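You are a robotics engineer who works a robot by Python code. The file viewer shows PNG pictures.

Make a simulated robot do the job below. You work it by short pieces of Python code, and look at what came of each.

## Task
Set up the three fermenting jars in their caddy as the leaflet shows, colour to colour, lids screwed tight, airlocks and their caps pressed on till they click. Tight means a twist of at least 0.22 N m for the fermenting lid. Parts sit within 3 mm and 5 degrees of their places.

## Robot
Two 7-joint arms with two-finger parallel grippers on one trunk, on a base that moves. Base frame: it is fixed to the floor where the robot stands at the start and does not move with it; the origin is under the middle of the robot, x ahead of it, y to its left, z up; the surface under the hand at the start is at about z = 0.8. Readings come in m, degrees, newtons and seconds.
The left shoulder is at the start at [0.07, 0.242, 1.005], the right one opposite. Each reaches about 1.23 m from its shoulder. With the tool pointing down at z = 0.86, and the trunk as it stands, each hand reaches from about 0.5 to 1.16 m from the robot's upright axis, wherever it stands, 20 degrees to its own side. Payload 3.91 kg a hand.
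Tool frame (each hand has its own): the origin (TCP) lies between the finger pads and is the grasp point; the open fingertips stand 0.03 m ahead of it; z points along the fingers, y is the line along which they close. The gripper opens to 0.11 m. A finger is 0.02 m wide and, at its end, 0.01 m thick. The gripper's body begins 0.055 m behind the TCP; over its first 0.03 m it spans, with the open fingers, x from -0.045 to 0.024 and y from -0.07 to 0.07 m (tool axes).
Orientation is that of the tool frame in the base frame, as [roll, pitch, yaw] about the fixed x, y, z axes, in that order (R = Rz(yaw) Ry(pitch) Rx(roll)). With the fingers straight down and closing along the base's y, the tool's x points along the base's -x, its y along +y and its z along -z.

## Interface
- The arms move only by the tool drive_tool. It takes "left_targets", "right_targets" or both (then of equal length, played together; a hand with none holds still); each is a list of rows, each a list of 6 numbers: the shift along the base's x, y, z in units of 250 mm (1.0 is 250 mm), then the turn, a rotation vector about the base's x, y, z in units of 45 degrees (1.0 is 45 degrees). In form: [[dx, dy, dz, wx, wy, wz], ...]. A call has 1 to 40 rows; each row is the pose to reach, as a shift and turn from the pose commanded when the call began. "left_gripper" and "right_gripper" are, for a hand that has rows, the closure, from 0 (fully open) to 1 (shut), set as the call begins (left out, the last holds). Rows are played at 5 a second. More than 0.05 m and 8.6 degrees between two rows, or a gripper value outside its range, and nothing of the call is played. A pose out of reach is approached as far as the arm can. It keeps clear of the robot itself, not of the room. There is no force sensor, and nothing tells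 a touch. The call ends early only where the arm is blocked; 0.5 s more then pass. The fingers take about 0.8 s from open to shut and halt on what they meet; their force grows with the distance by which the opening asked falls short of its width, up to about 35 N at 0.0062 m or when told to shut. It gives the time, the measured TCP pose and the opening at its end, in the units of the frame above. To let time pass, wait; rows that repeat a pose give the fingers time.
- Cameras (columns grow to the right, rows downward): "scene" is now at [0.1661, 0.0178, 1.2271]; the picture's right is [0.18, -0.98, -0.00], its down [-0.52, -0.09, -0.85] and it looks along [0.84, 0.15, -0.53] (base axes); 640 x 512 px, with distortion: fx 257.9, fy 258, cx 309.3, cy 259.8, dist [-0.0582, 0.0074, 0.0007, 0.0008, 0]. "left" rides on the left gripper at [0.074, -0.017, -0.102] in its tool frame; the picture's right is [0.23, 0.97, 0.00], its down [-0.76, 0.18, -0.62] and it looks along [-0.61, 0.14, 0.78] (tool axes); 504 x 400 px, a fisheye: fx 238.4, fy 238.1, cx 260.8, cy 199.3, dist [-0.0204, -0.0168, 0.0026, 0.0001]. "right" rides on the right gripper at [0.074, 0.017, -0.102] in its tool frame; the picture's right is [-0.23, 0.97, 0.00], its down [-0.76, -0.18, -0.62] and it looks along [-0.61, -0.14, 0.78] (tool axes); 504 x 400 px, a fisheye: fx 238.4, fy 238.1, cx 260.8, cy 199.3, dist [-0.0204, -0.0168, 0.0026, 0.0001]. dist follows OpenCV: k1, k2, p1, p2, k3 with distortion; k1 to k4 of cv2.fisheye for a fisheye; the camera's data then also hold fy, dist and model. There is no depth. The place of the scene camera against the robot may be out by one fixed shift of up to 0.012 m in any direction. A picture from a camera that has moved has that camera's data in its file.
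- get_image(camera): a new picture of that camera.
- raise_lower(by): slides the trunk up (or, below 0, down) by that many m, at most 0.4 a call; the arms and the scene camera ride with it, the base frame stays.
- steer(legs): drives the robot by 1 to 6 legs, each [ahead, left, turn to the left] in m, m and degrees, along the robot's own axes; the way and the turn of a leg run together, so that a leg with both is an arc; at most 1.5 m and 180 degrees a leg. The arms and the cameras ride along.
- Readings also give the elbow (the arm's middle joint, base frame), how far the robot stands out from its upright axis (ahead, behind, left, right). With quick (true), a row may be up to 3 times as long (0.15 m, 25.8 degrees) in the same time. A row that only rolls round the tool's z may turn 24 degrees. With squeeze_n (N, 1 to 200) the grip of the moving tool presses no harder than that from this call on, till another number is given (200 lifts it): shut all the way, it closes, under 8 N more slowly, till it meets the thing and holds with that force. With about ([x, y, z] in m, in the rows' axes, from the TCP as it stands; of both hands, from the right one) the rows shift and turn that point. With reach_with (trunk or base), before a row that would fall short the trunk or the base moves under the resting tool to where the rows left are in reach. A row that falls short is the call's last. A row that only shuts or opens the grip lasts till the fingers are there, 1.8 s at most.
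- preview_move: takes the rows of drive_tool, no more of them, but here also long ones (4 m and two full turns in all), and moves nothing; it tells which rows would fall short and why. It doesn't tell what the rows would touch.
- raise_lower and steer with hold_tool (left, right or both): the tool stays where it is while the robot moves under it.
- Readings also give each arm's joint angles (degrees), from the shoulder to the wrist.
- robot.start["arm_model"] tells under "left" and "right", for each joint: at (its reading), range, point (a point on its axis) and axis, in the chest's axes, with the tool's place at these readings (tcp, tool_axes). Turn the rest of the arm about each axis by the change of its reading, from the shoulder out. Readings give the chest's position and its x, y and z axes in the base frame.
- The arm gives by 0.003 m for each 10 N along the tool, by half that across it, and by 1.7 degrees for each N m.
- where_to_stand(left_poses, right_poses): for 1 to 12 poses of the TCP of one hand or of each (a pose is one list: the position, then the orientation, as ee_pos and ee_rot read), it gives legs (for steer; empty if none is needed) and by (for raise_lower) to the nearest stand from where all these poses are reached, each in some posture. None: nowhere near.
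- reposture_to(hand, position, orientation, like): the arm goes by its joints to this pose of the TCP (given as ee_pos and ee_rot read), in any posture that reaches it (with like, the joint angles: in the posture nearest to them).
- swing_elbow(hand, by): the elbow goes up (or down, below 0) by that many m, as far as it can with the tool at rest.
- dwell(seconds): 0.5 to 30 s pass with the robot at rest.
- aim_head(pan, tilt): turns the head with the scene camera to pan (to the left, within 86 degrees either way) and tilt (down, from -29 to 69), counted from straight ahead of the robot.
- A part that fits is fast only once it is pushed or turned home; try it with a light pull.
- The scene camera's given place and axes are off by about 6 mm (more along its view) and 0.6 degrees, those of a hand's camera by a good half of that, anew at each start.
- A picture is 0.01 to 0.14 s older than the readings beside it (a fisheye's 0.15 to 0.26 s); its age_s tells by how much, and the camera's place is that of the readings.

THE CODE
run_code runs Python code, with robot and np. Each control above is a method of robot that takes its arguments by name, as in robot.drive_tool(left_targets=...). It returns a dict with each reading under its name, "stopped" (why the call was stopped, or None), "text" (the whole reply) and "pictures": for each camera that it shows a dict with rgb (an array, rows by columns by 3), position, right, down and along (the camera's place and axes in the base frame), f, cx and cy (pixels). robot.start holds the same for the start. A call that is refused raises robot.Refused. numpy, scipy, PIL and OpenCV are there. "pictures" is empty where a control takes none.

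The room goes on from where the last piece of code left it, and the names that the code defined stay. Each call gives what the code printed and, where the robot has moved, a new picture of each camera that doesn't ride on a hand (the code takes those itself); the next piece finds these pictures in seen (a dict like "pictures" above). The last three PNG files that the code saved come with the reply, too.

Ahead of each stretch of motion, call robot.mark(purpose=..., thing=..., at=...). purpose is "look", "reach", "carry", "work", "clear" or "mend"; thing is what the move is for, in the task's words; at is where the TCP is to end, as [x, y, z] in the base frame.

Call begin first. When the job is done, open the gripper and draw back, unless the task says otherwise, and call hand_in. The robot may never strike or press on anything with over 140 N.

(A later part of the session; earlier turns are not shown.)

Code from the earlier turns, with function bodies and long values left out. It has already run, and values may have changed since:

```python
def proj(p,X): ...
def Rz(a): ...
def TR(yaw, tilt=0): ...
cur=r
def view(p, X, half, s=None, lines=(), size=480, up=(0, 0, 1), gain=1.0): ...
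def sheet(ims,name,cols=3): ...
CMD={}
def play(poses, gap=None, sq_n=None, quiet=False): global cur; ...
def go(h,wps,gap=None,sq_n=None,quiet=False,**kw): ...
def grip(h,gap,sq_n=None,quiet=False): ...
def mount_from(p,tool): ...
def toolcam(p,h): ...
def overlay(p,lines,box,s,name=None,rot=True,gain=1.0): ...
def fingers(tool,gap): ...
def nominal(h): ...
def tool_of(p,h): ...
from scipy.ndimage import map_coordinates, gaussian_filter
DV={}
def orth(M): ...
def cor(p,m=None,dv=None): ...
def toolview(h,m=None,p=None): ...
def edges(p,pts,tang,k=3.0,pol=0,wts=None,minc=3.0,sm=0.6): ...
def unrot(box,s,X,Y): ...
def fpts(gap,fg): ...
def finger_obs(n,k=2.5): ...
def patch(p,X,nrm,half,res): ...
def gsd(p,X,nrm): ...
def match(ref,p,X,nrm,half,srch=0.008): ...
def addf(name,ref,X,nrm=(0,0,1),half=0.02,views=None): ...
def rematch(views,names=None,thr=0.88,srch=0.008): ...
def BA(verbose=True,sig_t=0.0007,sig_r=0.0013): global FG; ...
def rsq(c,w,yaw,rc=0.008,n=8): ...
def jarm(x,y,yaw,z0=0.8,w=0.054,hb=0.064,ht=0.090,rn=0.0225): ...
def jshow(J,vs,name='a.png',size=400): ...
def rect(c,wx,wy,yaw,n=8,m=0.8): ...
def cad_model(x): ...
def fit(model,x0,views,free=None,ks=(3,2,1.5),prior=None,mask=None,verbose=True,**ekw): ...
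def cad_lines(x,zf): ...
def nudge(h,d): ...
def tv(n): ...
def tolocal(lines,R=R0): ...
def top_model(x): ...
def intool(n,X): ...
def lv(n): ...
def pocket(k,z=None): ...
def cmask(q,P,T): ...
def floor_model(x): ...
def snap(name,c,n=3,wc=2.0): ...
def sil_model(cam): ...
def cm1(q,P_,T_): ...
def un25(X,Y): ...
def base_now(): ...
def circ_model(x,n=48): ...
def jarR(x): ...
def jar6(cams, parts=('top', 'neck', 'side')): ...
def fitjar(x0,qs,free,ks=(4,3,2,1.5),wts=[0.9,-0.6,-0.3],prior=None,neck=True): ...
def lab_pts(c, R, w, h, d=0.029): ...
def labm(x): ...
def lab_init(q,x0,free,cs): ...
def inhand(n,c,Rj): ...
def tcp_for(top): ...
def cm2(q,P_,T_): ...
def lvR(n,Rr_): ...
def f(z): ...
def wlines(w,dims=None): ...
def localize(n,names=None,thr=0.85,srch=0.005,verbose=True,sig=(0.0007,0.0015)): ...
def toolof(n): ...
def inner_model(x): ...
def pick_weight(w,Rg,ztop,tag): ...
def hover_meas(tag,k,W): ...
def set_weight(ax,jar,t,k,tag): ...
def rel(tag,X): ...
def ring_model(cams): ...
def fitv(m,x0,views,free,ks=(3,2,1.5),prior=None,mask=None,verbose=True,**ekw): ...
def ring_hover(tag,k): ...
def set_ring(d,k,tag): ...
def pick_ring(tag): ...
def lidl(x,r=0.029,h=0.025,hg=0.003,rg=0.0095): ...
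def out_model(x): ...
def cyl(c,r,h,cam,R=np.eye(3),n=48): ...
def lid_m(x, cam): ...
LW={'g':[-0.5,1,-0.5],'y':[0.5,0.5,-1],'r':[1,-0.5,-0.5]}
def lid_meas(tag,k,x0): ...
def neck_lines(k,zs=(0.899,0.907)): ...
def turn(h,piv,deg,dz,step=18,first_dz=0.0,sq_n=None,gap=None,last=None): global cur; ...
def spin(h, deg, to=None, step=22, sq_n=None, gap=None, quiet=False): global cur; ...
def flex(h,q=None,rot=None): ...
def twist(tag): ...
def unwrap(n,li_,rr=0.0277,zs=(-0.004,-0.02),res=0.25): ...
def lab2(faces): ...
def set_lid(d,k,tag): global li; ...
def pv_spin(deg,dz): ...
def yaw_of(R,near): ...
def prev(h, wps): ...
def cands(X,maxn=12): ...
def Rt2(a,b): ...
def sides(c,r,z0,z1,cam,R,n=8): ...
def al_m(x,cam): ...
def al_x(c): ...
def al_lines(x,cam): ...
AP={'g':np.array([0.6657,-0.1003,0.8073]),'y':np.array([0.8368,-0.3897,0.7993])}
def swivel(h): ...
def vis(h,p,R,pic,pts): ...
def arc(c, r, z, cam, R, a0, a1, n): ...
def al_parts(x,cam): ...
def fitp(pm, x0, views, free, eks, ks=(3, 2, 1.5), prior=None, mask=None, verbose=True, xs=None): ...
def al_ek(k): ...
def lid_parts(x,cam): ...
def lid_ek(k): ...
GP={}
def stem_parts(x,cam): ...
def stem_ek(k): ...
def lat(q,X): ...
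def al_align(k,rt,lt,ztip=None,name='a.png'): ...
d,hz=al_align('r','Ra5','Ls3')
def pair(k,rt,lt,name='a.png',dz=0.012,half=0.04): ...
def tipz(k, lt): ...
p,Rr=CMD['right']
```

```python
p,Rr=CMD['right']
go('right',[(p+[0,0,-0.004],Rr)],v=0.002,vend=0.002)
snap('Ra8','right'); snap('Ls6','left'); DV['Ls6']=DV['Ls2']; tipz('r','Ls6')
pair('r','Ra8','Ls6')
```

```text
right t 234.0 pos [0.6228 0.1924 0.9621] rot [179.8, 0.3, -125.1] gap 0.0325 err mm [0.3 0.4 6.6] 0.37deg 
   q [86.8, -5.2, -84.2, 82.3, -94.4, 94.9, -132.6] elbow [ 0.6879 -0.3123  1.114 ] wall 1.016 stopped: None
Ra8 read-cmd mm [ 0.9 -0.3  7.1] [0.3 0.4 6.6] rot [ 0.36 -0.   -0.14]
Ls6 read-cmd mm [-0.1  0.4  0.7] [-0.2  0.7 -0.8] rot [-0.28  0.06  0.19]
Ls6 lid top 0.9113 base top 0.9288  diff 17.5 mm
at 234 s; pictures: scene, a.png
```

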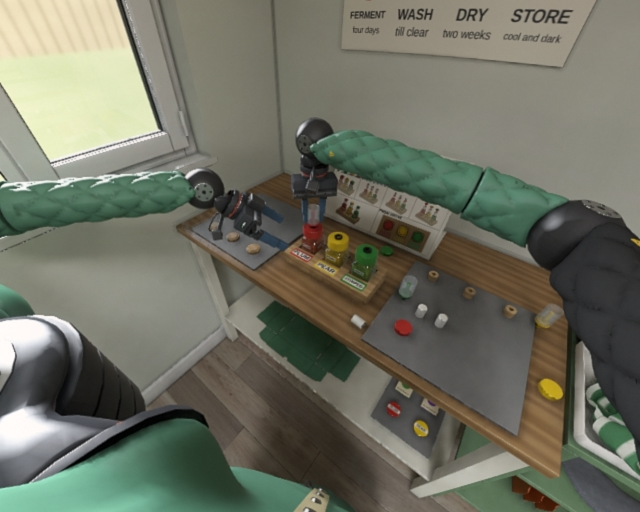

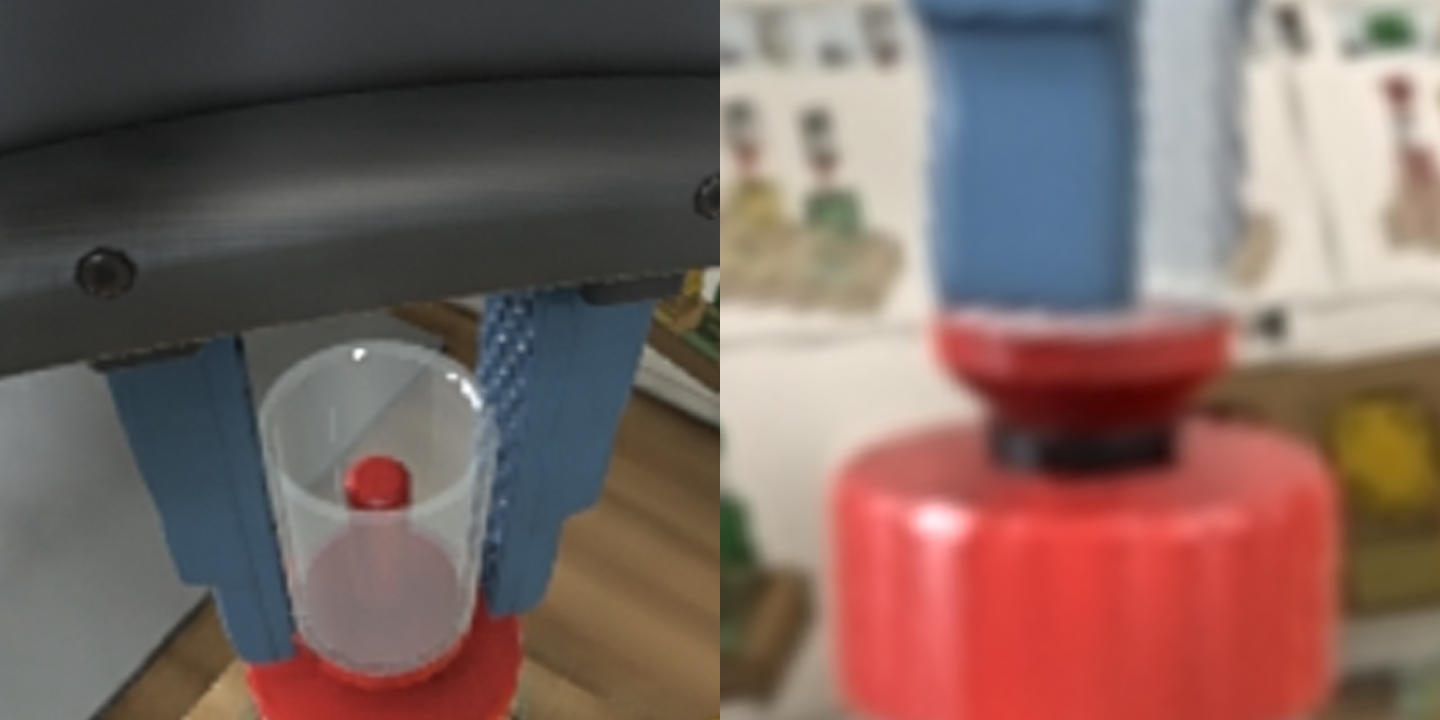

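```python
p,Rr=CMD['right']; zN=p[2]+0.0072
go('right',[(np.r_[p[:2],zN+0.0038],Rr)],v=0.004,vend=0.002)
snap('Ra9','right'); snap('Ls7','left'); DV['Ls7']=DV['Ls2']; tipz('r','Ls7')
sheet([view(cor(n),GP['r'][:3]+[0,0,-0.02],0.07,size=720,gain=1.2) for n in ('Ls6','Ls7')],'a.png',2)
```

```text
right t 235.0 pos [0.6221 0.1921 0.9649] rot [179.6, 0.3, -125.2] gap 0.0325 err mm [-0.4  0.1 -1.6] 0.54deg 
   q [87.0, -5.0, -84.0, 82.7, -94.2, 95.0, -132.3] elbow [ 0.6872 -0.3132  1.118 ] wall 1.017 stopped: None
Ra9 read-cmd mm [ 0.8 -0.5 -1.8] [-0.4  0.1 -1.6] rot [ 0.48  0.15 -0.17]
Ls7 read-cmd mm [ 0.5 -0.7 -0.1] [ 0.   0.5 -0.8] rot [-0.31  0.15  0.11]
Ls7 lid top 0.9125 base top 0.9150  diff 2.5 mm
at 235 s; pictures: scene, a.png
```

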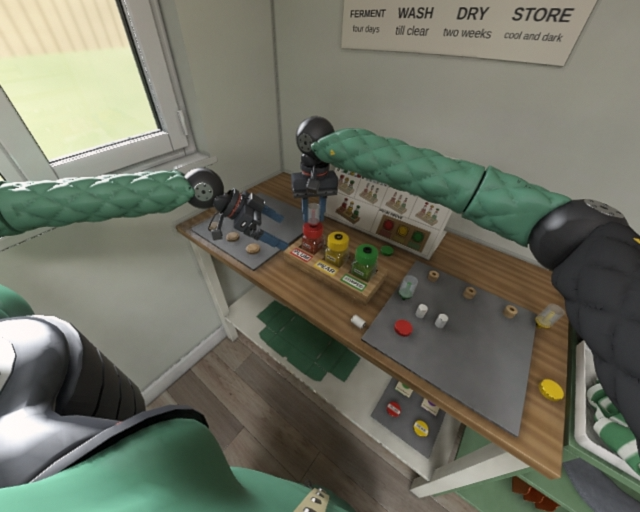

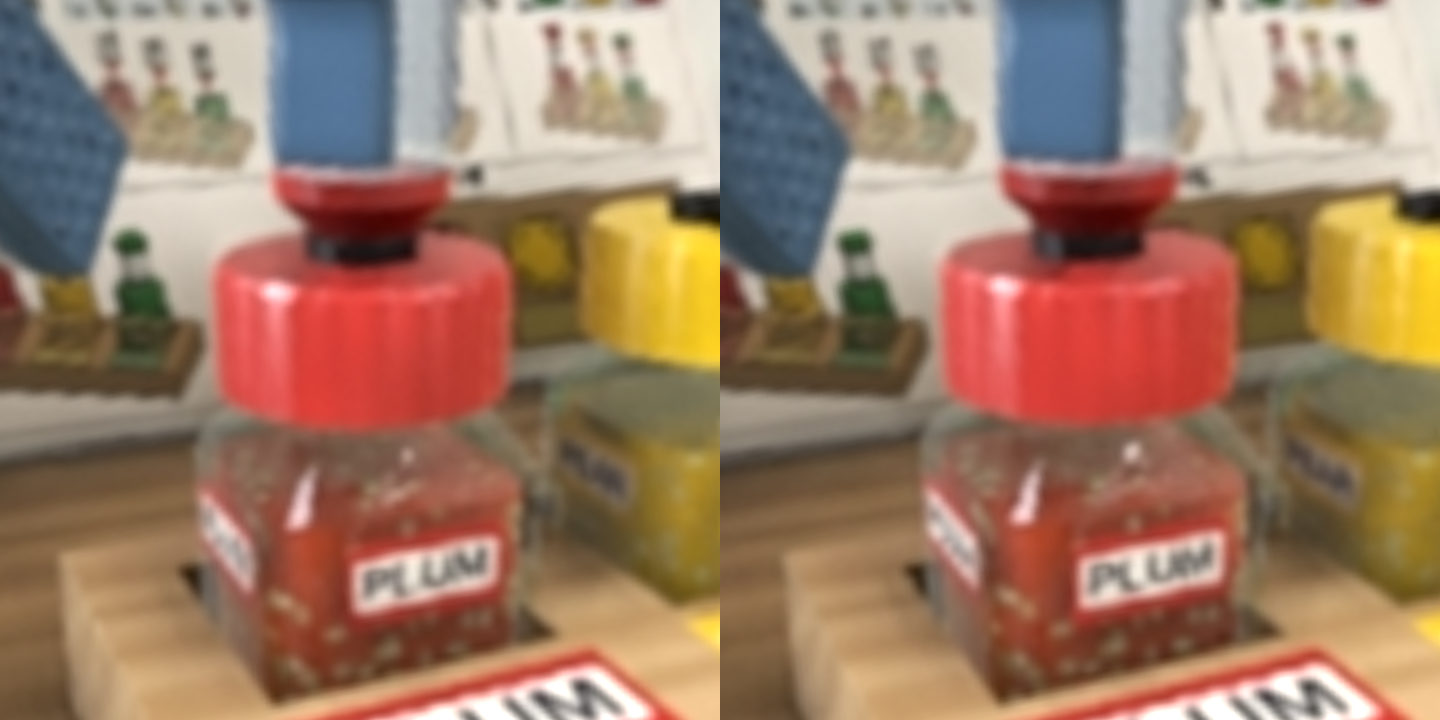

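```python
def tipz(k,lt):
    ql=cor(lt); g0=GP[k]
    gl=fitp(lid_parts,g0,[ql],[0,1,2],lid_ek(k)[:4]+[None]*3,prior={0:(g0[0],0.0002),1:(g0[1],0.0002)},verbose=False)
    X=g0[:3]; dv=X-ql['position']; dv[2]=0; dv/=np.linalg.norm(dv); n=lat(ql,X); zs=np.arange(0.013,0.045,0.0001)
    prof=0
    for s in np.linspace(-0.008,0.008,9):
        P=X-dv*np.sqrt(0.0166**2-s*s)+n*s+zs[:,None]*[0,0,1]; uv=proj(ql,P)
        prof=prof+sum(w*map_coordinates(ql['rgb'][...,c],[uv[:,1],uv[:,0]],order=3) for c,w in enumerate(LW[k]))
    g=gaussian_filter(prof,5,order=1,mode='nearest'); z=zs[np.argmin(g)]+g0[2]
    print(lt,'lid top %.4f base top %.4f  diff %.1f mm'%(gl[2],z,(z-gl[2])*1000)); return gl[2],z
for n in ('Ls3','Ls4','Ls5','Ls6','Ls7'):
    localize(n,['cl','lf','b1'],sig=(0.0015,0.002),verbose=False); tipz('r',n)
```

```text
Ls3 lid top 0.9109 base top 0.9457  diff 34.8 mm
Ls4 lid top 0.9111 base top 0.9369  diff 25.8 mm
Ls5 lid top 0.9112 base top 0.9292  diff 18.0 mm
Ls6 lid top 0.9111 base top 0.9286  diff 17.5 mm
Ls7 lid top 0.9116 base top 0.9301  diff 18.5 mm
at 235 s; pictures: none, as the robot has not moved
```

```python
p,Rr=CMD['right']
go('right',[(p+[0,0,0.003],Rr)],v=0.002,vend=0.002)
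snap('Ls8','left'); localize('Ls8',['cl','lf','b1'],sig=(0.0015,0.002),verbose=False); 
GP['r'][2]+=0.003; tipz('r','Ls8'); GP['r'][2]-=0.003
sheet([view(cor(n),GP['r'][:3]+[0,0,-0.02],0.07,size=720,gain=1.2) for n in ('Ls6','Ls8')],'a.png',2)
```

```text
right t 235.5 pos [0.6221 0.1905 0.967 ] rot [179.6, 0.3, -125.2] gap 0.0325 err mm [-0.4 -1.5 -2.5] 0.54deg 
   q [87.1, -4.9, -83.9, 82.8, -94.1, 95.1, -132.3] elbow [ 0.6842 -0.3139  1.1163] wall 1.017 stopped: None
Ls8 read-cmd mm [ 0.2 -0.6 -0. ] [-0.3  0.5 -0.7] rot [-0.31  0.14  0.12]
Ls8 lid top 0.9144 base top 0.9320  diff 17.6 mm
at 236 s; pictures: scene, a.png
```

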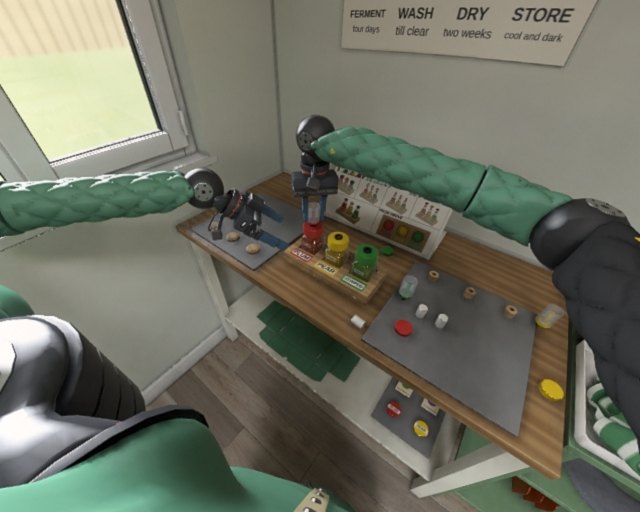

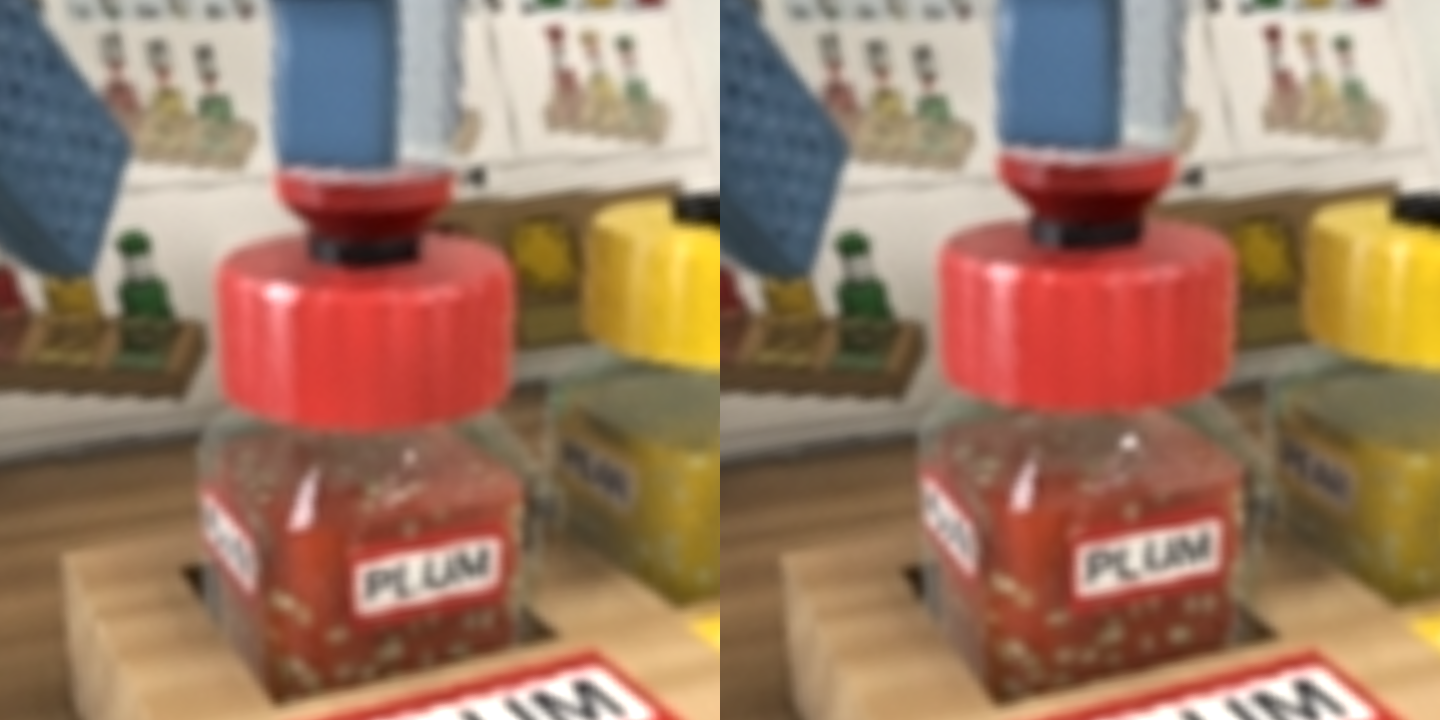

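```python
p,Rr=CMD['right']
go('right',[(np.r_[p[:2],zN-0.0008],Rr)],v=0.003,vend=0.002,quiet=True)
robot.mark(purpose='clear',thing='red airlock',at=[float(v) for v in CMD['right'][0]])
grip('right',0.056,quiet=True); print(cur['right_finger_gap'])
p,Rr=CMD['right']; hov=AP['y']+[0.0005,0.002,0.085]
w=[(p+[0,0,0.058],Rr),([0.73,-0.10,1.01],TR(35)),(np.r_[hov[:2],0.95],TR(12)),(hov,TR(12))]
if cur['right_finger_gap']>0.05 and prev('right',w):
    robot.mark(purpose='reach',thing='yellow airlock',at=[float(v) for v in AP['y']+[0,0,0.06]])
    go('right',w,v=0.045,blend=[0.015,0.1,0.035])
    snap('Rb1','right'); snap('Ls9','left'); localize('Ls9',['cl','lf','b1'],sig=(0.0015,0.002),verbose=False); tipz('r','Ls9')
    x=fitp(al_parts,al_x(AP['y']),['Rb1'],[0,1],al_ek('y'),ks=(6,4,3,2,1.5)); print(x[:3]-toolof('Rb1')[0])
    q=cor('Rb1'); sheet([view(q,x[:3]+[0,0,0.045],0.06,size=720,lines=al_lines(x,q['position'])[:1]),view(cor('Ls9'),GP['r'][:3]+[0,0,0.01],0.08,size=720,gain=1.2)],'a.png',2)
```

```text
0.0567
every row is in reach
right t 242.3 pos [ 0.8352 -0.3883  0.8849] rot [-179.9, -0.2, -168.0] gap 0.0567 err mm [-2.1 -0.6  0.6] 0.22deg 
   q [77.3, 54.5, -80.6, 110.4, -97.3, 91.5, -121.6] elbow [ 0.6252 -0.8506  1.0726] wall 1.543 stopped: None
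Rb1 read-cmd mm [-0.7 -1.2  0.9] [-2.1 -0.6  0.6] rot [-0.14  0.19  0.02]
Ls9 read-cmd mm [ 0.2 -1.1 -0. ] [ 1.1 -0.5 -1.6] rot [-0.34  0.16  0.13]
Ls9 lid top 0.9111 base top 0.9284  diff 17.3 mm
[ 0.8366 -0.3885  0.7993  0.      0.      0.0166  0.0717  0.021   0.0587  0.0048] n [[11, 14, 16, 11, 10]] med px 0.37
[-0.     -0.0004 -0.0854]
at 242 s; pictures: scene, a.png
```

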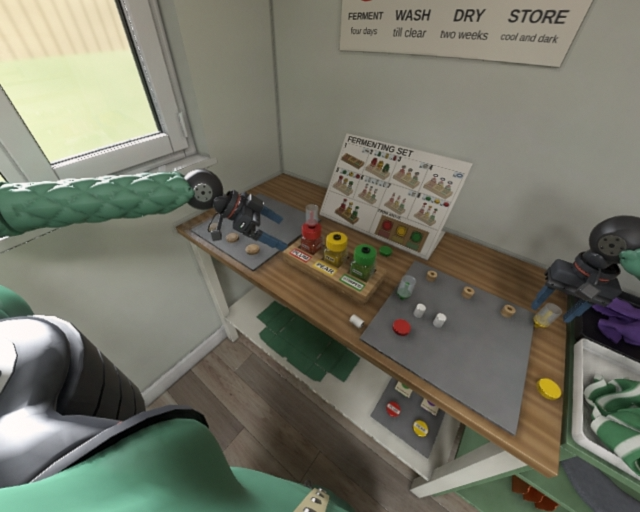

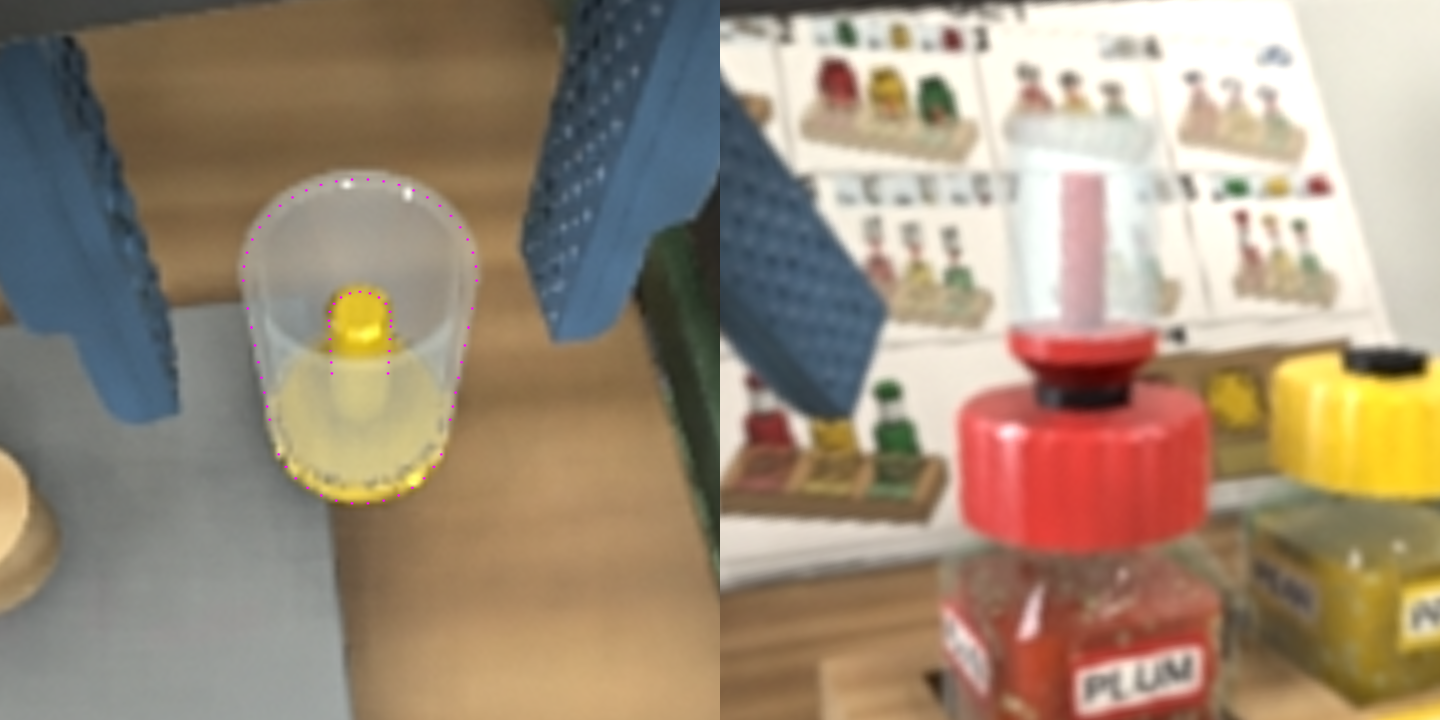

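```python
x=fitp(al_parts,x,['Rb1'],[0,1,2],al_ek('y')); print(x[:3]-toolof('Rb1')[0])
tg=rel('Rb1',np.r_[x[:2]+[0.0004,0],x[2]+0.059]); print(tg)
go('right',[(tg,TR(12))],gap=0.048,v=0.02)
snap('Rb2','right')
x=fitp(al_parts,x,['Rb2'],[0,1,2],al_ek('y'),ks=(4,3,2,1.5)); o=x[:3]-toolof('Rb2')[0]; print(o)
if np.hypot(*o[:2])<0.0022:
    grip('right',0.0,sq_n=25); snap('Rb3','right')
    xa=fitp(al_parts,x,['Rb3'],[0,1,2,3,4],al_ek('y'),prior={3:(0,0.03),4:(0,0.03)}); print(xa[:3]-toolof('Rb3')[0],np.degrees(xa[3:5]))
    q=cor('Rb3'); sheet([view(q,xa[:3]+[0,0,0.045],0.04,size=600,lines=l) for l in ([],al_lines(xa,q['position'])[:1])],'a.png',2)
```

```text
[ 0.8354 -0.3884  0.803   0.      0.      0.0166  0.0717  0.021   0.0587  0.0048] n [[23, 14, 16, 11, 9]] med px 0.19
[-0.0012 -0.0003 -0.0817]
[ 0.8365 -0.388   0.8616]
right t 243.5 pos [ 0.8366 -0.3881  0.8629] rot [-179.9, -0.1, -168.0] gap 0.0482 err mm [ 0.1 -0.1  1.3] 0.14deg 
   q [75.8, 54.3, -81.2, 110.1, -98.9, 90.1, -121.7] elbow [ 0.6279 -0.8465  1.0634] wall 1.539 stopped: None
Rb2 read-cmd mm [-0.3 -0.5 -0.1] [ 0.1 -0.1  1.3] rot [-0.14  0.12 -0.01]
[ 0.836  -0.3892  0.8021  0.      0.      0.0166  0.0717  0.021   0.0587  0.0048] n [[24, 14, 16, 11, 10]] med px 0.10
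[-0.0004 -0.001  -0.0597]
right t 245.1 pos [ 0.8355 -0.3881  0.8624] rot [-179.8, -0.1, -168.0] gap 0.0322 err mm [-1.  -0.1  0.8] 0.22deg 
   q [75.8, 54.3, -81.2, 110.2, -99.0, 90.1, -121.7] elbow [ 0.6279 -0.8465  1.0634] wall 1.539 stopped: None
Rb3 read-cmd mm [ 0.4 -0.3  0.4] [-1.  -0.1  0.8] rot [-0.19  0.03  0.03]
[ 0.8357 -0.3881  0.8024  0.0001 -0.0007  0.0166  0.0717  0.021   0.0587  0.0048] n [[24, 14, 16, 11, 8]] med px 0.18
[-0.0006 -0.     -0.0595] [ 0.0058 -0.0408]
at 245 s; pictures: scene, a.png
```

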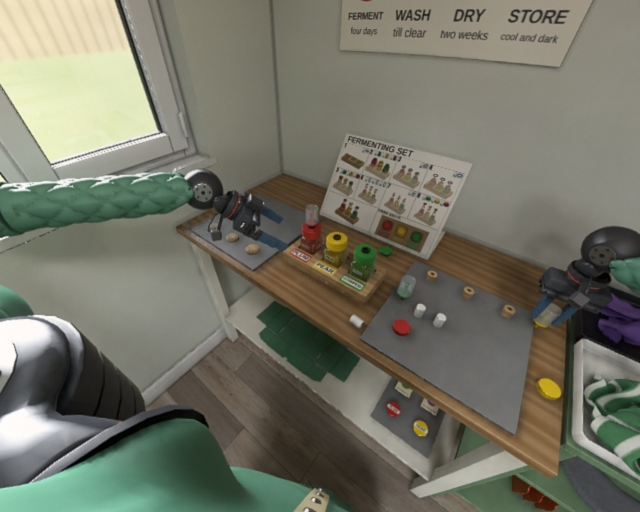

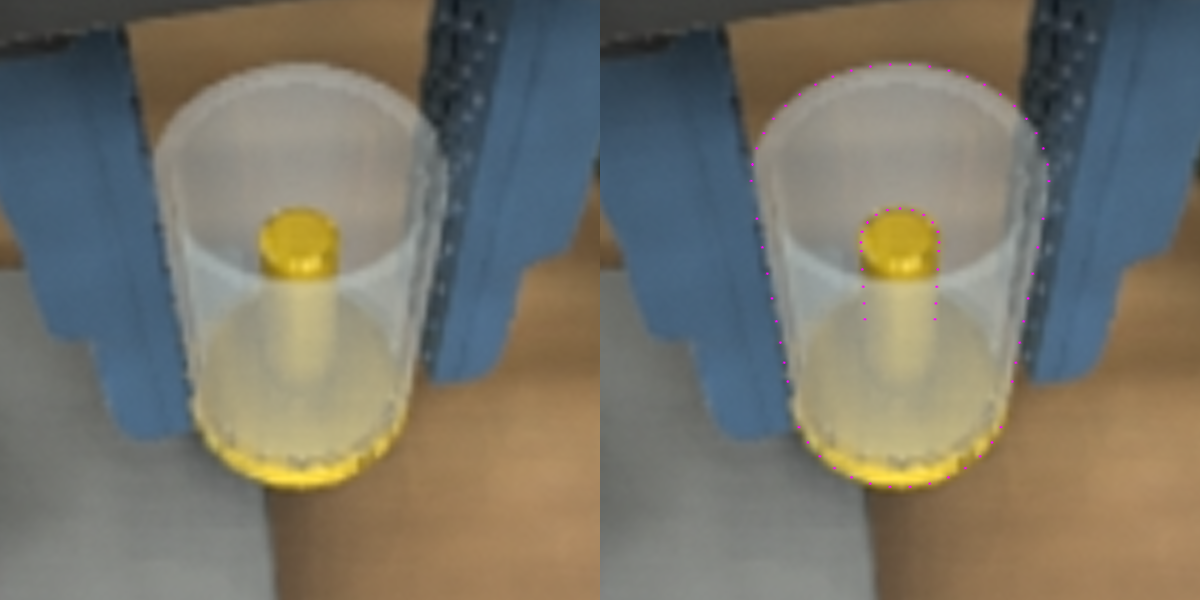

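```python
p0,Rr=CMD['right']; yaw=45
off=Rz(yaw-12)@np.array([-0.0006,0,0])
tg=np.array([0.6356,0.1060,0.9842])-off; print(tg)
w=[(p0+[0,0,0.075],Rr),([0.73,-0.13,1.008],TR(32)),(np.r_[tg[:2],1.010],TR(yaw)),(tg,TR(yaw))]
if prev('right',w):
    robot.mark(purpose='carry',thing='yellow airlock',at=[float(v) for v in tg])
    go('right',w,v=0.045,blend=[0.045,0.1,0.022])
    snap('Rb4','right'); snap('Ls10','left'); localize('Ls10',['cl','lf','b1'],sig=(0.0015,0.002),verbose=False)
    TIP=np.array([0.0006,0,0.0595]); d,hz=al_align('y','Rb4','Ls10'); tipz('y','Ls10')
```

```text
[0.6361 0.1063 0.9842]
every row is in reach
right t 249.0 pos [0.6367 0.1071 0.9829] rot [-180.0, 0.1, -135.2] gap 0.0322 err mm [ 0.6  0.8 -1.3] 0.22deg 
   q [87.2, 3.9, -82.3, 93.4, -92.9, 97.3, -120.5] elbow [ 0.7184 -0.3916  1.1184] wall 1.098 stopped: None
Rb4 read-cmd mm [ 1.5 -1.1 -0.4] [ 0.6  0.8 -1.3] rot [ 0.09 -0.06 -0.25]
Ls10 read-cmd mm [ 0.2 -0.9 -0. ] [ 1.  -0.3 -1.6] rot [-0.28  0.12  0.1 ]
right cam offset [ 2.  -3.3] tilt [-0.4 -0. ] lid [0.6343 0.1087 0.9112] tip z 0.9243
left: lateral -0.5 mm tip above grommet 2.3 mm stem r 0.0042 lid [0.6301 0.1127 0.9121]
both: tip - hole [ 3.  -2.6]
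Ls10 lid top 0.9111 base top 0.9464  diff 35.4 mm
at 249 s; pictures: scene, a.png
```

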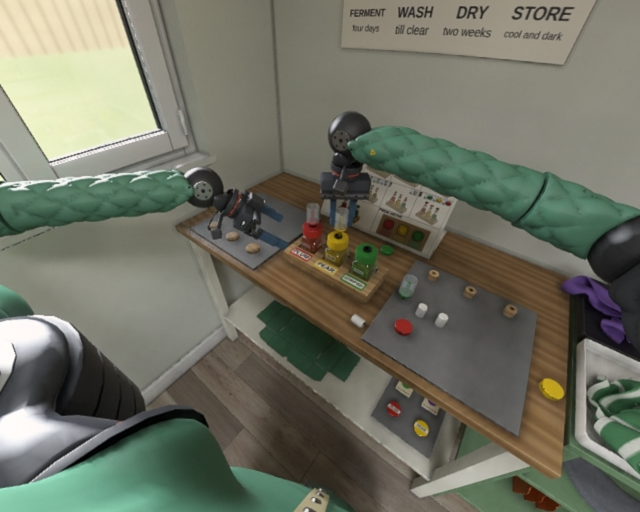

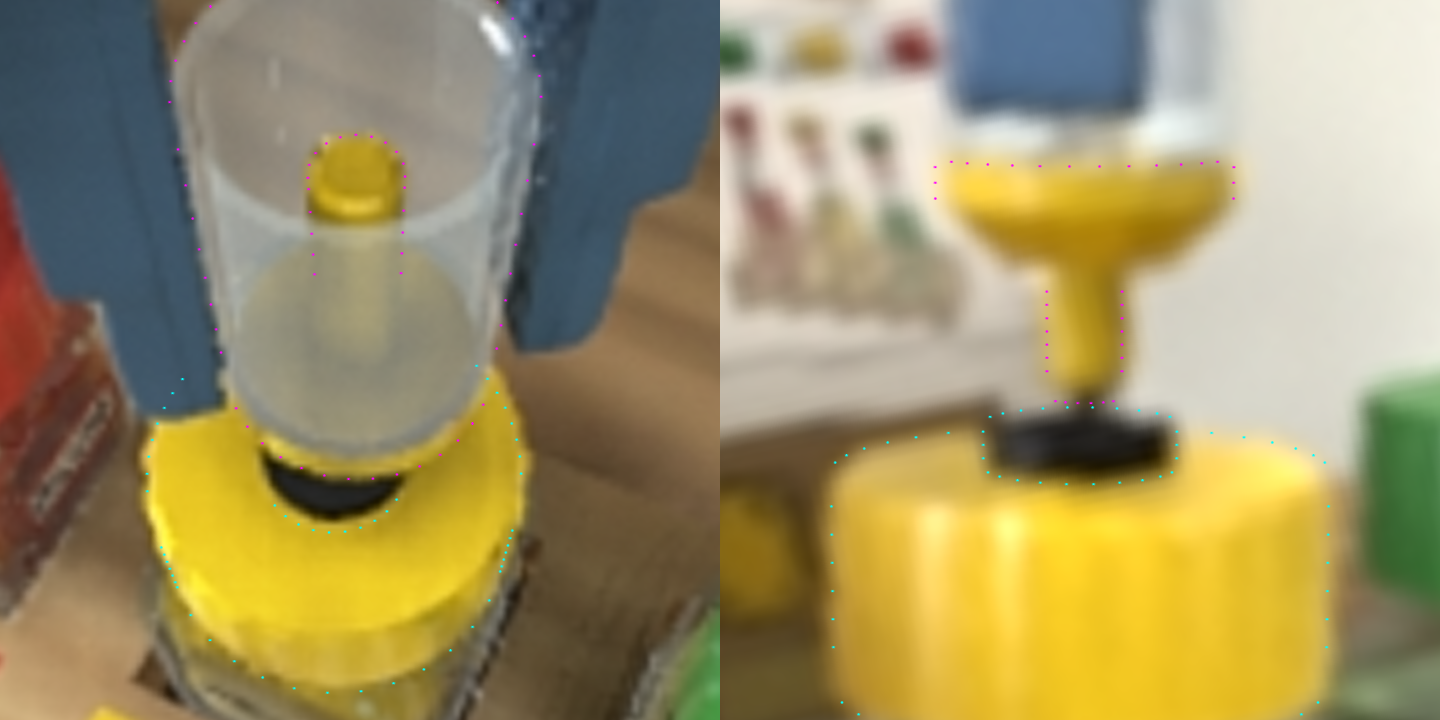

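```python
p,Rr=CMD['right']
go('right',[(p+np.r_[-d*0.92,-0.0005],Rr)],v=0.002,vend=0.002)
snap('Rb5','right'); snap('Ls11','left'); localize('Ls11',['cl','lf','b1'],sig=(0.0015,0.002),verbose=False)
d,hz=al_align('y','Rb5','Ls11'); zl,zb=tipz('y','Ls11')
```

```text
right t 249.8 pos [0.6338 0.1085 0.9832] rot [-180.0, 0.1, -135.2] gap 0.0322 err mm [ 0.4 -0.2 -0.5] 0.22deg 
   q [87.2, 3.6, -82.3, 93.4, -92.9, 97.3, -120.2] elbow [ 0.7121 -0.391   1.1142] wall 1.097 stopped: None
Rb5 read-cmd mm [-0.9 -0.9 -0.6] [ 0.4 -0.2 -0.5] rot [ 0.07 -0.07 -0.2 ]
Ls11 read-cmd mm [ 0.1 -0.7 -0.2] [ 1.  -0.1 -1.7] rot [-0.32  0.08  0.15]
code104:8: RuntimeWarning: invalid value encountered in arccos
  cl=R.T@(cam-np.array(c)); d=np.hypot(cl[0],cl[1]); a=np.arctan2(cl[1],cl[0]); b=np.arccos(min(r/d,1)); P=[];T=[]
right cam offset [-2.1 -2.1] tilt [-0.3 -0.1] lid [0.635  0.1098 0.9112] tip z 0.9239
left: lateral -2.9 mm tip above grommet 134.0 mm stem r 0.0047 lid [0.6307 0.1123 0.9118]
both: tip - hole [-2.1 -2.1]
Ls11 lid top 0.9110 base top 0.9456  diff 34.6 mm
at 250 s; pictures: scene, a.png
```

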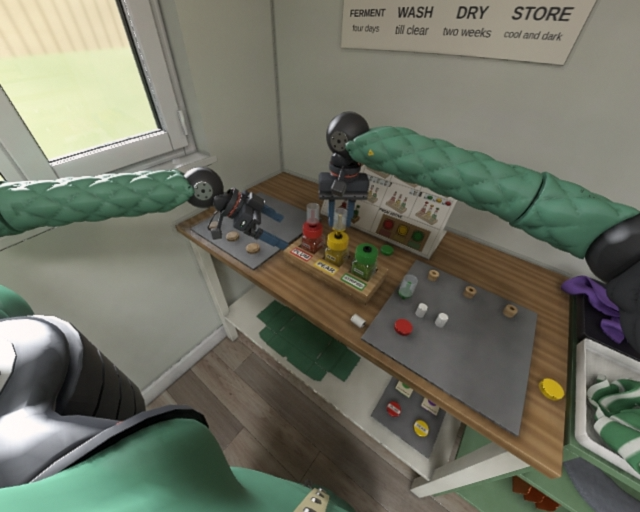

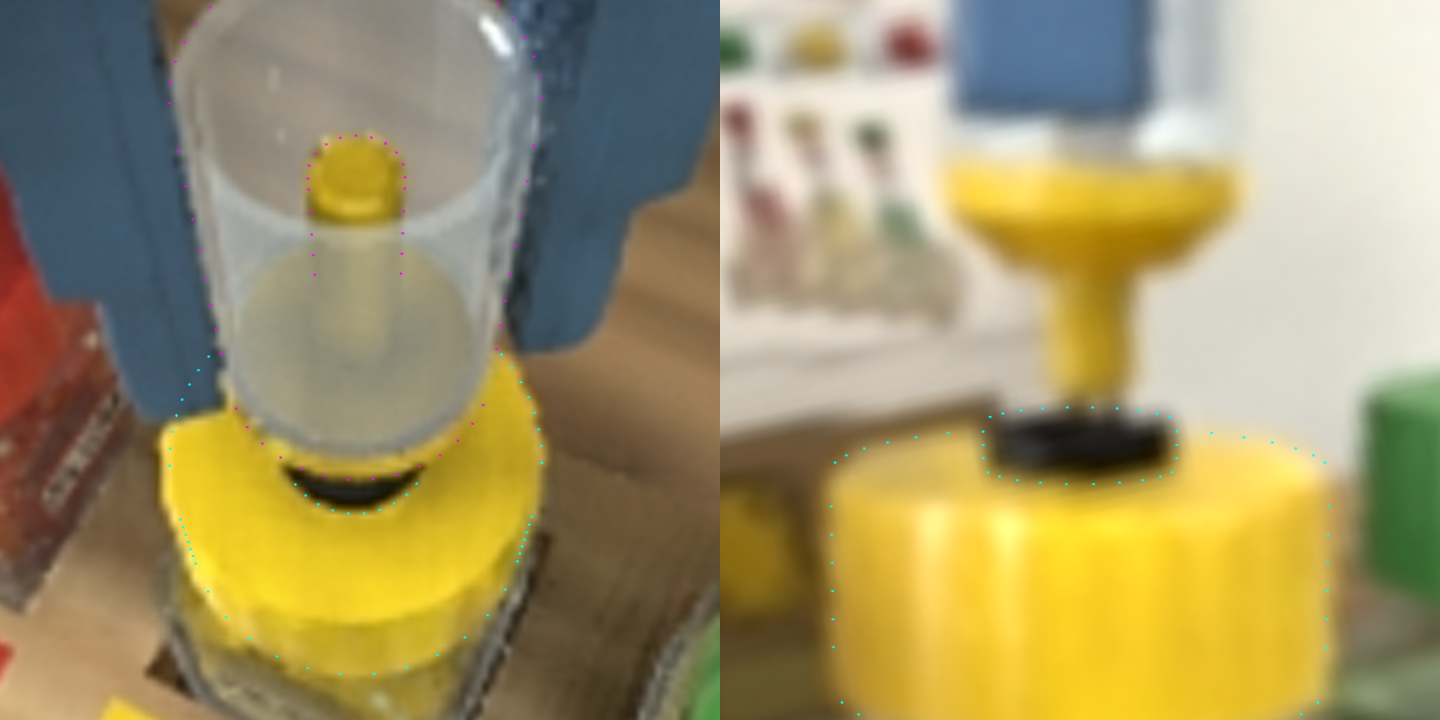

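```python
def lp(x,cam):
    c=np.array(x[:3]); I=np.eye(3)
    return (arc(c,x[3],-0.001,cam,I,70,115,8),arc(c,x[3],-0.001,cam,I,262,292,8),sides(c,x[3],-0.021,-0.004,cam,I,6),arc(c,x[3],-x[4],cam,I,-70,70,14),arc(c,x[5],0.0005,cam,I,-55,55,10))
def al_align(k,rt,lt,name='a.png'):
    qr,ql=cor(rt),cor(lt); T,Rt=toolof(rt); g0=GP[k].copy()
    c=dict(wts=LW[k],pol=1,sm=0.5,minc=2); ekr=[c,c,dict(c,pol=0),c,dict(c,pol=-1)]
    gr=fitp(lp,g0,[qr],[0,1],ekr,ks=(6,4,3,2,1.5),verbose=False)
    gr=fitp(lp,gr,[qr],[0,1,3,4,5],ekr,ks=(2.5,2,1.5),prior={3:(0.0277,0.0005),4:(0.0245,0.001),5:(0.0105,0.0005)},verbose=False)
    ar=fitp(al_parts,al_x(T+Rt@TIP),[qr],[0,1,3,4],al_ek(k),prior={3:(0,0.01),4:(0,0.01)},verbose=False)
    gl=fitp(lid_parts,g0,[ql],[0,1,2,3,5],lid_ek(k)[:5]+[None,None],prior={0:(g0[0],0.0003),1:(g0[1],0.0003),3:(0.0277,0.0005),5:(0.0105,0.0005)},verbose=False)
    zl,zb=tipz(k,lt)
    s0=np.r_[gl[:2],zb-0.028,0,0,0.0045,0.028]
    sl=fitp(stem_parts,s0,[ql],[0,1,5],stem_ek(k)[:2]+[None,None],prior={0:(s0[0],0.002),1:(s0[1],0.002),5:(0.0045,0.0003)},ks=(3,3,2,1.5),verbose=False)
    nr,nl=lat(qr,gr),lat(ql,gl); dr=(ar[:3]-gr[:3])@nr; dl=(sl[:3]-gl[:3])@nl
    d=np.linalg.solve(np.array([nr[:2],nl[:2]]),[dr,dl])
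    print('right cam offset',np.round((ar[:2]-gr[:2])*1000,1),'lateral %.1f'%(dr*1000),'tilt',np.round(np.degrees(ar[3:5]),1),'lid',np.round(gr,4))
    print('left: lateral %.1f mm'%(dl*1000),'stem r %.4f'%sl[5],'lid',np.round(gl,4))
    print('both: tip - hole',np.round(d*1000,1))
    a=view(qr,ar[:3]+[0,0,0.02],0.045,size=720,lines=[p[0] for p in al_parts(ar,qr['position'])]+[(p[0],(0,0,255)) for p in lp(gr,qr['position'])])
    b=view(ql,gl[:3]+[0,0,0.012],0.04,size=720,gain=1.2,lines=[p[0] for p in stem_parts(sl,ql['position'])]+[(p[0],(0,0,255)) for p in lid_parts(gl,ql['position'])])
    sheet([a,b],name,2)
    return d,zb-zl
al_align('y','Rb4','Ls10','b.png')
d,hz=al_align('y','Rb5','Ls11')
```

```text
Ls10 lid top 0.9111 base top 0.9464  diff 35.4 mm
right cam offset [ 0.9 -3.9] lateral -3.6 tilt [-0.4 -0. ] lid [0.6354 0.1093 0.9112 0.0284 0.0244 0.0102 0.005 ]
left: lateral -0.5 mm stem r 0.0042 lid [0.6326 0.111  0.9111 0.028  0.0245 0.0105 0.005 ]
both: tip - hole [ 2.8 -2.5]
Ls11 lid top 0.9110 base top 0.9456  diff 34.6 mm
right cam offset [-2.  -2.7] lateral -1.1 tilt [-0.3 -0.1] lid [0.635  0.1104 0.9112 0.0284 0.0245 0.0105 0.005 ]
left: lateral -1.0 mm stem r 0.0044 lid [0.6326 0.111  0.9111 0.0279 0.0245 0.0105 0.005 ]
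both: tip - hole [ 0.1 -1.3]
at 250 s; pictures: b.png, a.png
```

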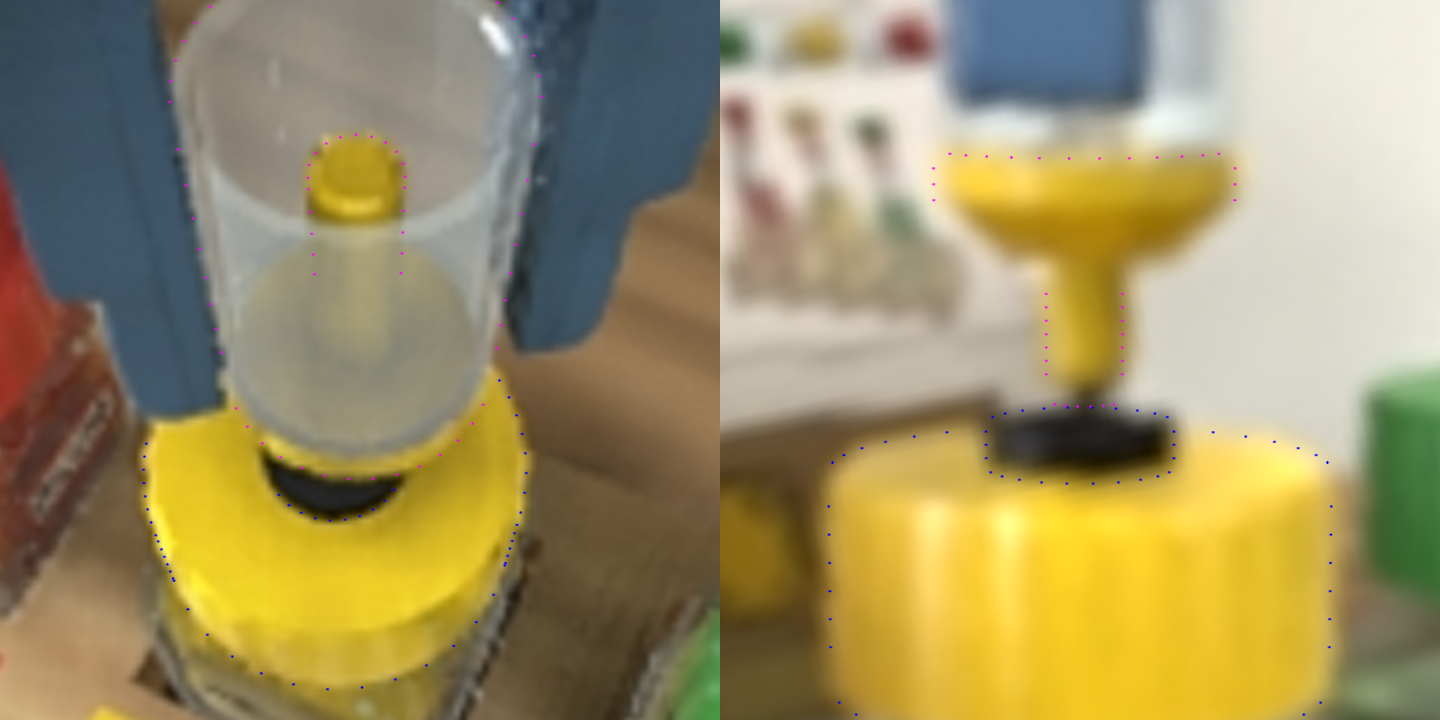

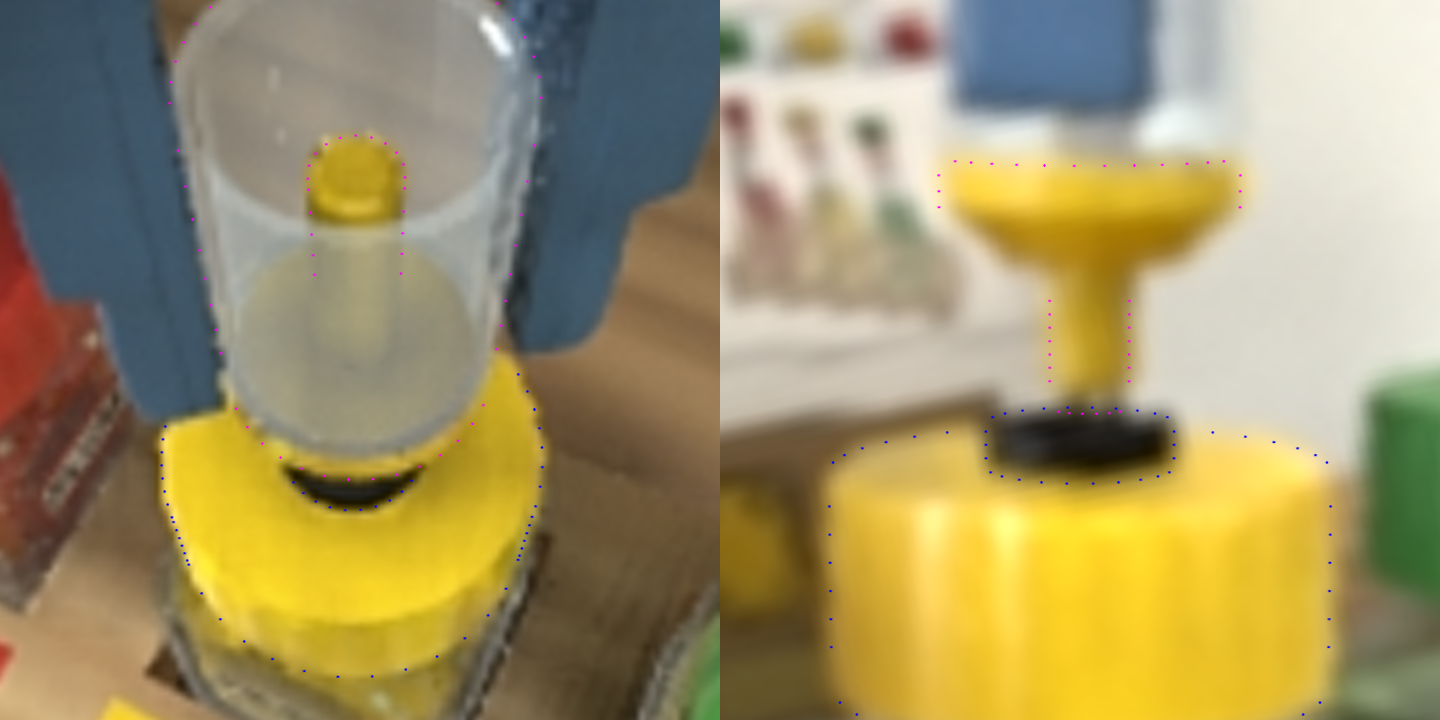

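```python
p,Rr=CMD['right']; zNy=p[2]-(hz-0.0175); print(zNy)
robot.mark(purpose='work',thing='yellow airlock',at=[float(p[0]),float(p[1]),float(zNy)])
go('right',[(p+[0,0.001,-0.0008],Rr),(p+[0,0.001,-0.008],Rr)],v=0.003,vend=0.003,blend=0.0005)
snap('Rb6','right'); snap('Ls12','left'); localize('Ls12',['cl','lf','b1'],sig=(0.0015,0.002),verbose=False); zl,zb=tipz('y','Ls12')
if zb-zl<hz-0.0062:
    p,Rr=CMD['right']; go('right',[(np.r_[p[:2],zNy-0.0072],Rr)],v=0.003,vend=0.002)
    snap('Rb7','right'); snap('Ls13','left'); localize('Ls13',['cl','lf','b1'],sig=(0.0015,0.002),verbose=False); tipz('y','Ls13'); pair('y','Rb7','Ls13')
else: pair('y','Rb6','Ls12')
```

```text
0.9666219140338278
right t 250.7 pos [0.6331 0.1102 0.9786] rot [-179.9, 0.1, -135.2] gap 0.0322 err mm [-0.3  0.5  2.9] 0.25deg 
   q [87.0, 3.3, -82.7, 93.1, -93.3, 97.1, -120.3] elbow [ 0.7157 -0.3865  1.1117] wall 1.093 stopped: None
Rb6 read-cmd mm [0.9 0.3 0.9] [-0.3  0.5  2.9] rot [ 0.01 -0.2  -0.2 ]
Ls12 read-cmd mm [-0.6  0.4 -1.3] [ 0.9 -0.5 -1.4] rot [-0.27  0.08  0.16]
Ls12 lid top 0.9110 base top 0.9409  diff 29.9 mm
at 251 s; pictures: scene, a.png
```

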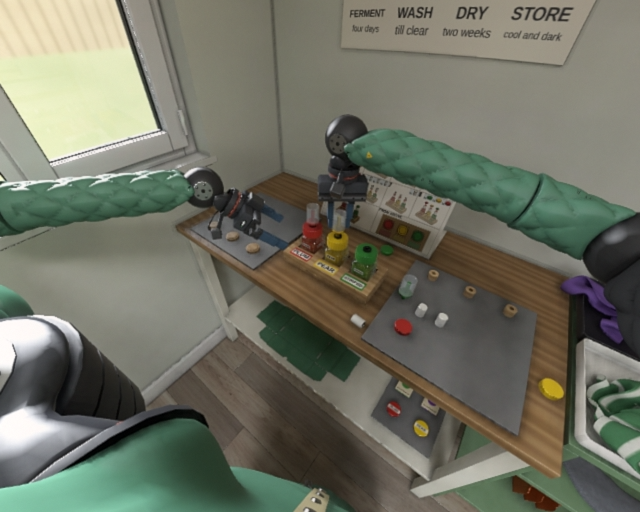

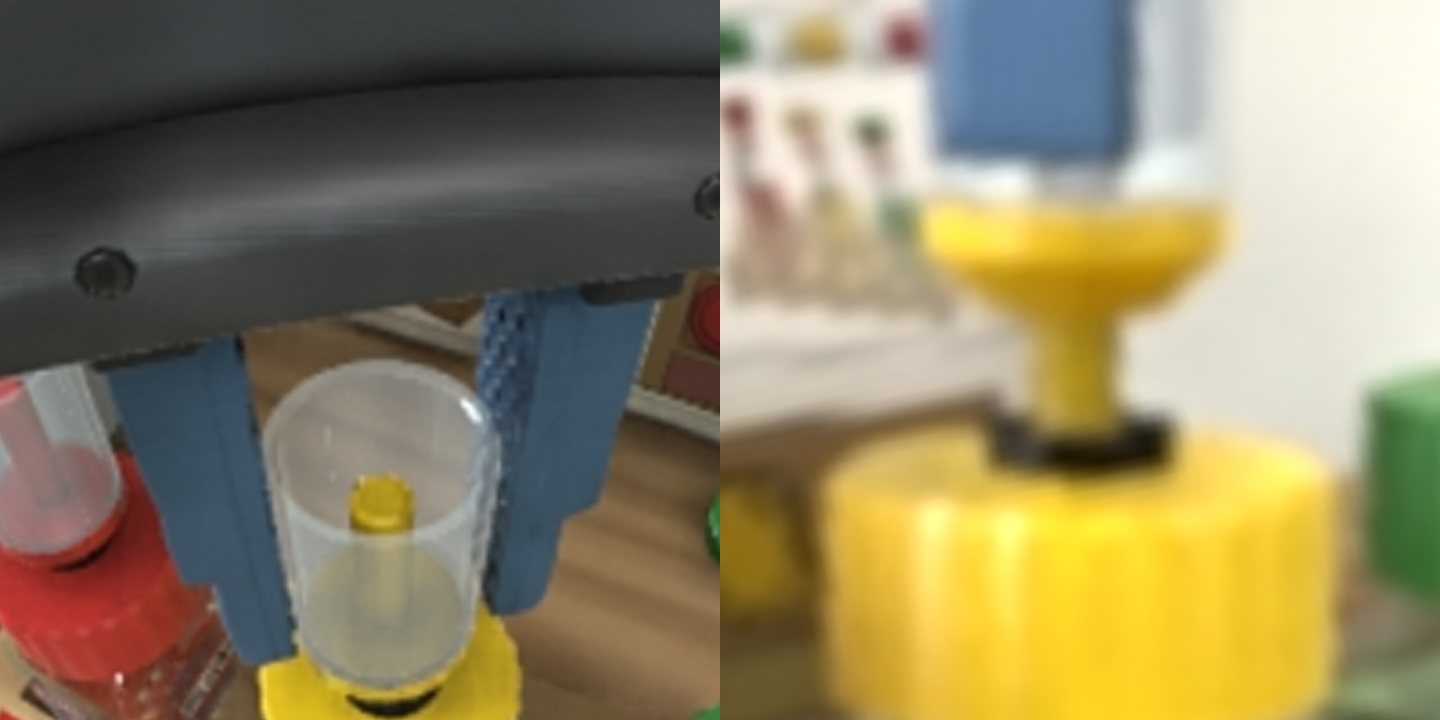

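```python
snap('Rb6b','right'); snap('Ls12b','left'); localize('Ls12b',['cl','lf','b1'],sig=(0.0015,0.002),verbose=False)
d,hz=al_align('y','Rb6b','Ls12b')
d,hz=al_align('r','Ra5','Ls3','b.png'); TIP=np.array([-0.0012,0,0.0577]); al_align('r','Ra5','Ls3','b.png');al_align('r','Ra6','Ls4','b.png'); TIP=np.array([0.0006,0,0.0595])
```

```text
Rb6b read-cmd mm [0.9 0.3 0.9] [-0.3  0.5  2.9] rot [ 0.01 -0.2  -0.2 ]
Ls12b read-cmd mm [-0.6  0.4 -1.3] [ 0.9 -0.5 -1.4] rot [-0.27  0.08  0.16]
Ls12b lid top 0.9110 base top 0.9409  diff 29.9 mm
right cam offset [-0.9 -0. ] lateral 0.5 tilt [-0.3 -0.5] lid [0.6344 0.1092 0.9112 0.028  0.0239 0.0104 0.005 ]
left: lateral 0.7 mm stem r 0.0044 lid [0.6326 0.111  0.9111 0.0279 0.0245 0.0104 0.005 ]
both: tip - hole [0.2 0.7]
Ls3 lid top 0.9109 base top 0.9457  diff 34.8 mm
right cam offset [ 0.9 -0.1] lateral -0.7 tilt [-0.6  0.4] lid [0.6239 0.194  0.9111 0.0281 0.0241 0.0103 0.005 ]
left: lateral 0.7 mm stem r 0.0048 lid [0.6212 0.1966 0.911  0.0281 0.0245 0.0105 0.005 ]
both: tip - hole [1.3 0.3]
Ls3 lid top 0.9109 base top 0.9457  diff 34.8 mm
right cam offset [ 0.3 -0.9] lateral -0.9 tilt [-1.1  0.5] lid [0.6239 0.194  0.9111 0.0281 0.0241 0.0103 0.005 ]
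left: lateral 0.7 mm stem r 0.0048 lid [0.6212 0.1966 0.911  0.0281 0.0245 0.0105 0.005 ]
both: tip - hole [1.5 0.2]
Ls4 lid top 0.9111 base top 0.9369  diff 25.8 mm
right cam offset [-0.  -1.7] lateral -1.2 tilt [-0.9  0.3] lid [0.6236 0.1945 0.9111 0.0283 0.0224 0.0103 0.005 ]
left: lateral -0.3 mm stem r 0.0049 lid [0.6212 0.1962 0.9111 0.028  0.0245 0.0107 0.005 ]
both: tip - hole [ 1.  -0.7]
at 251 s; pictures: a.png, b.png
```

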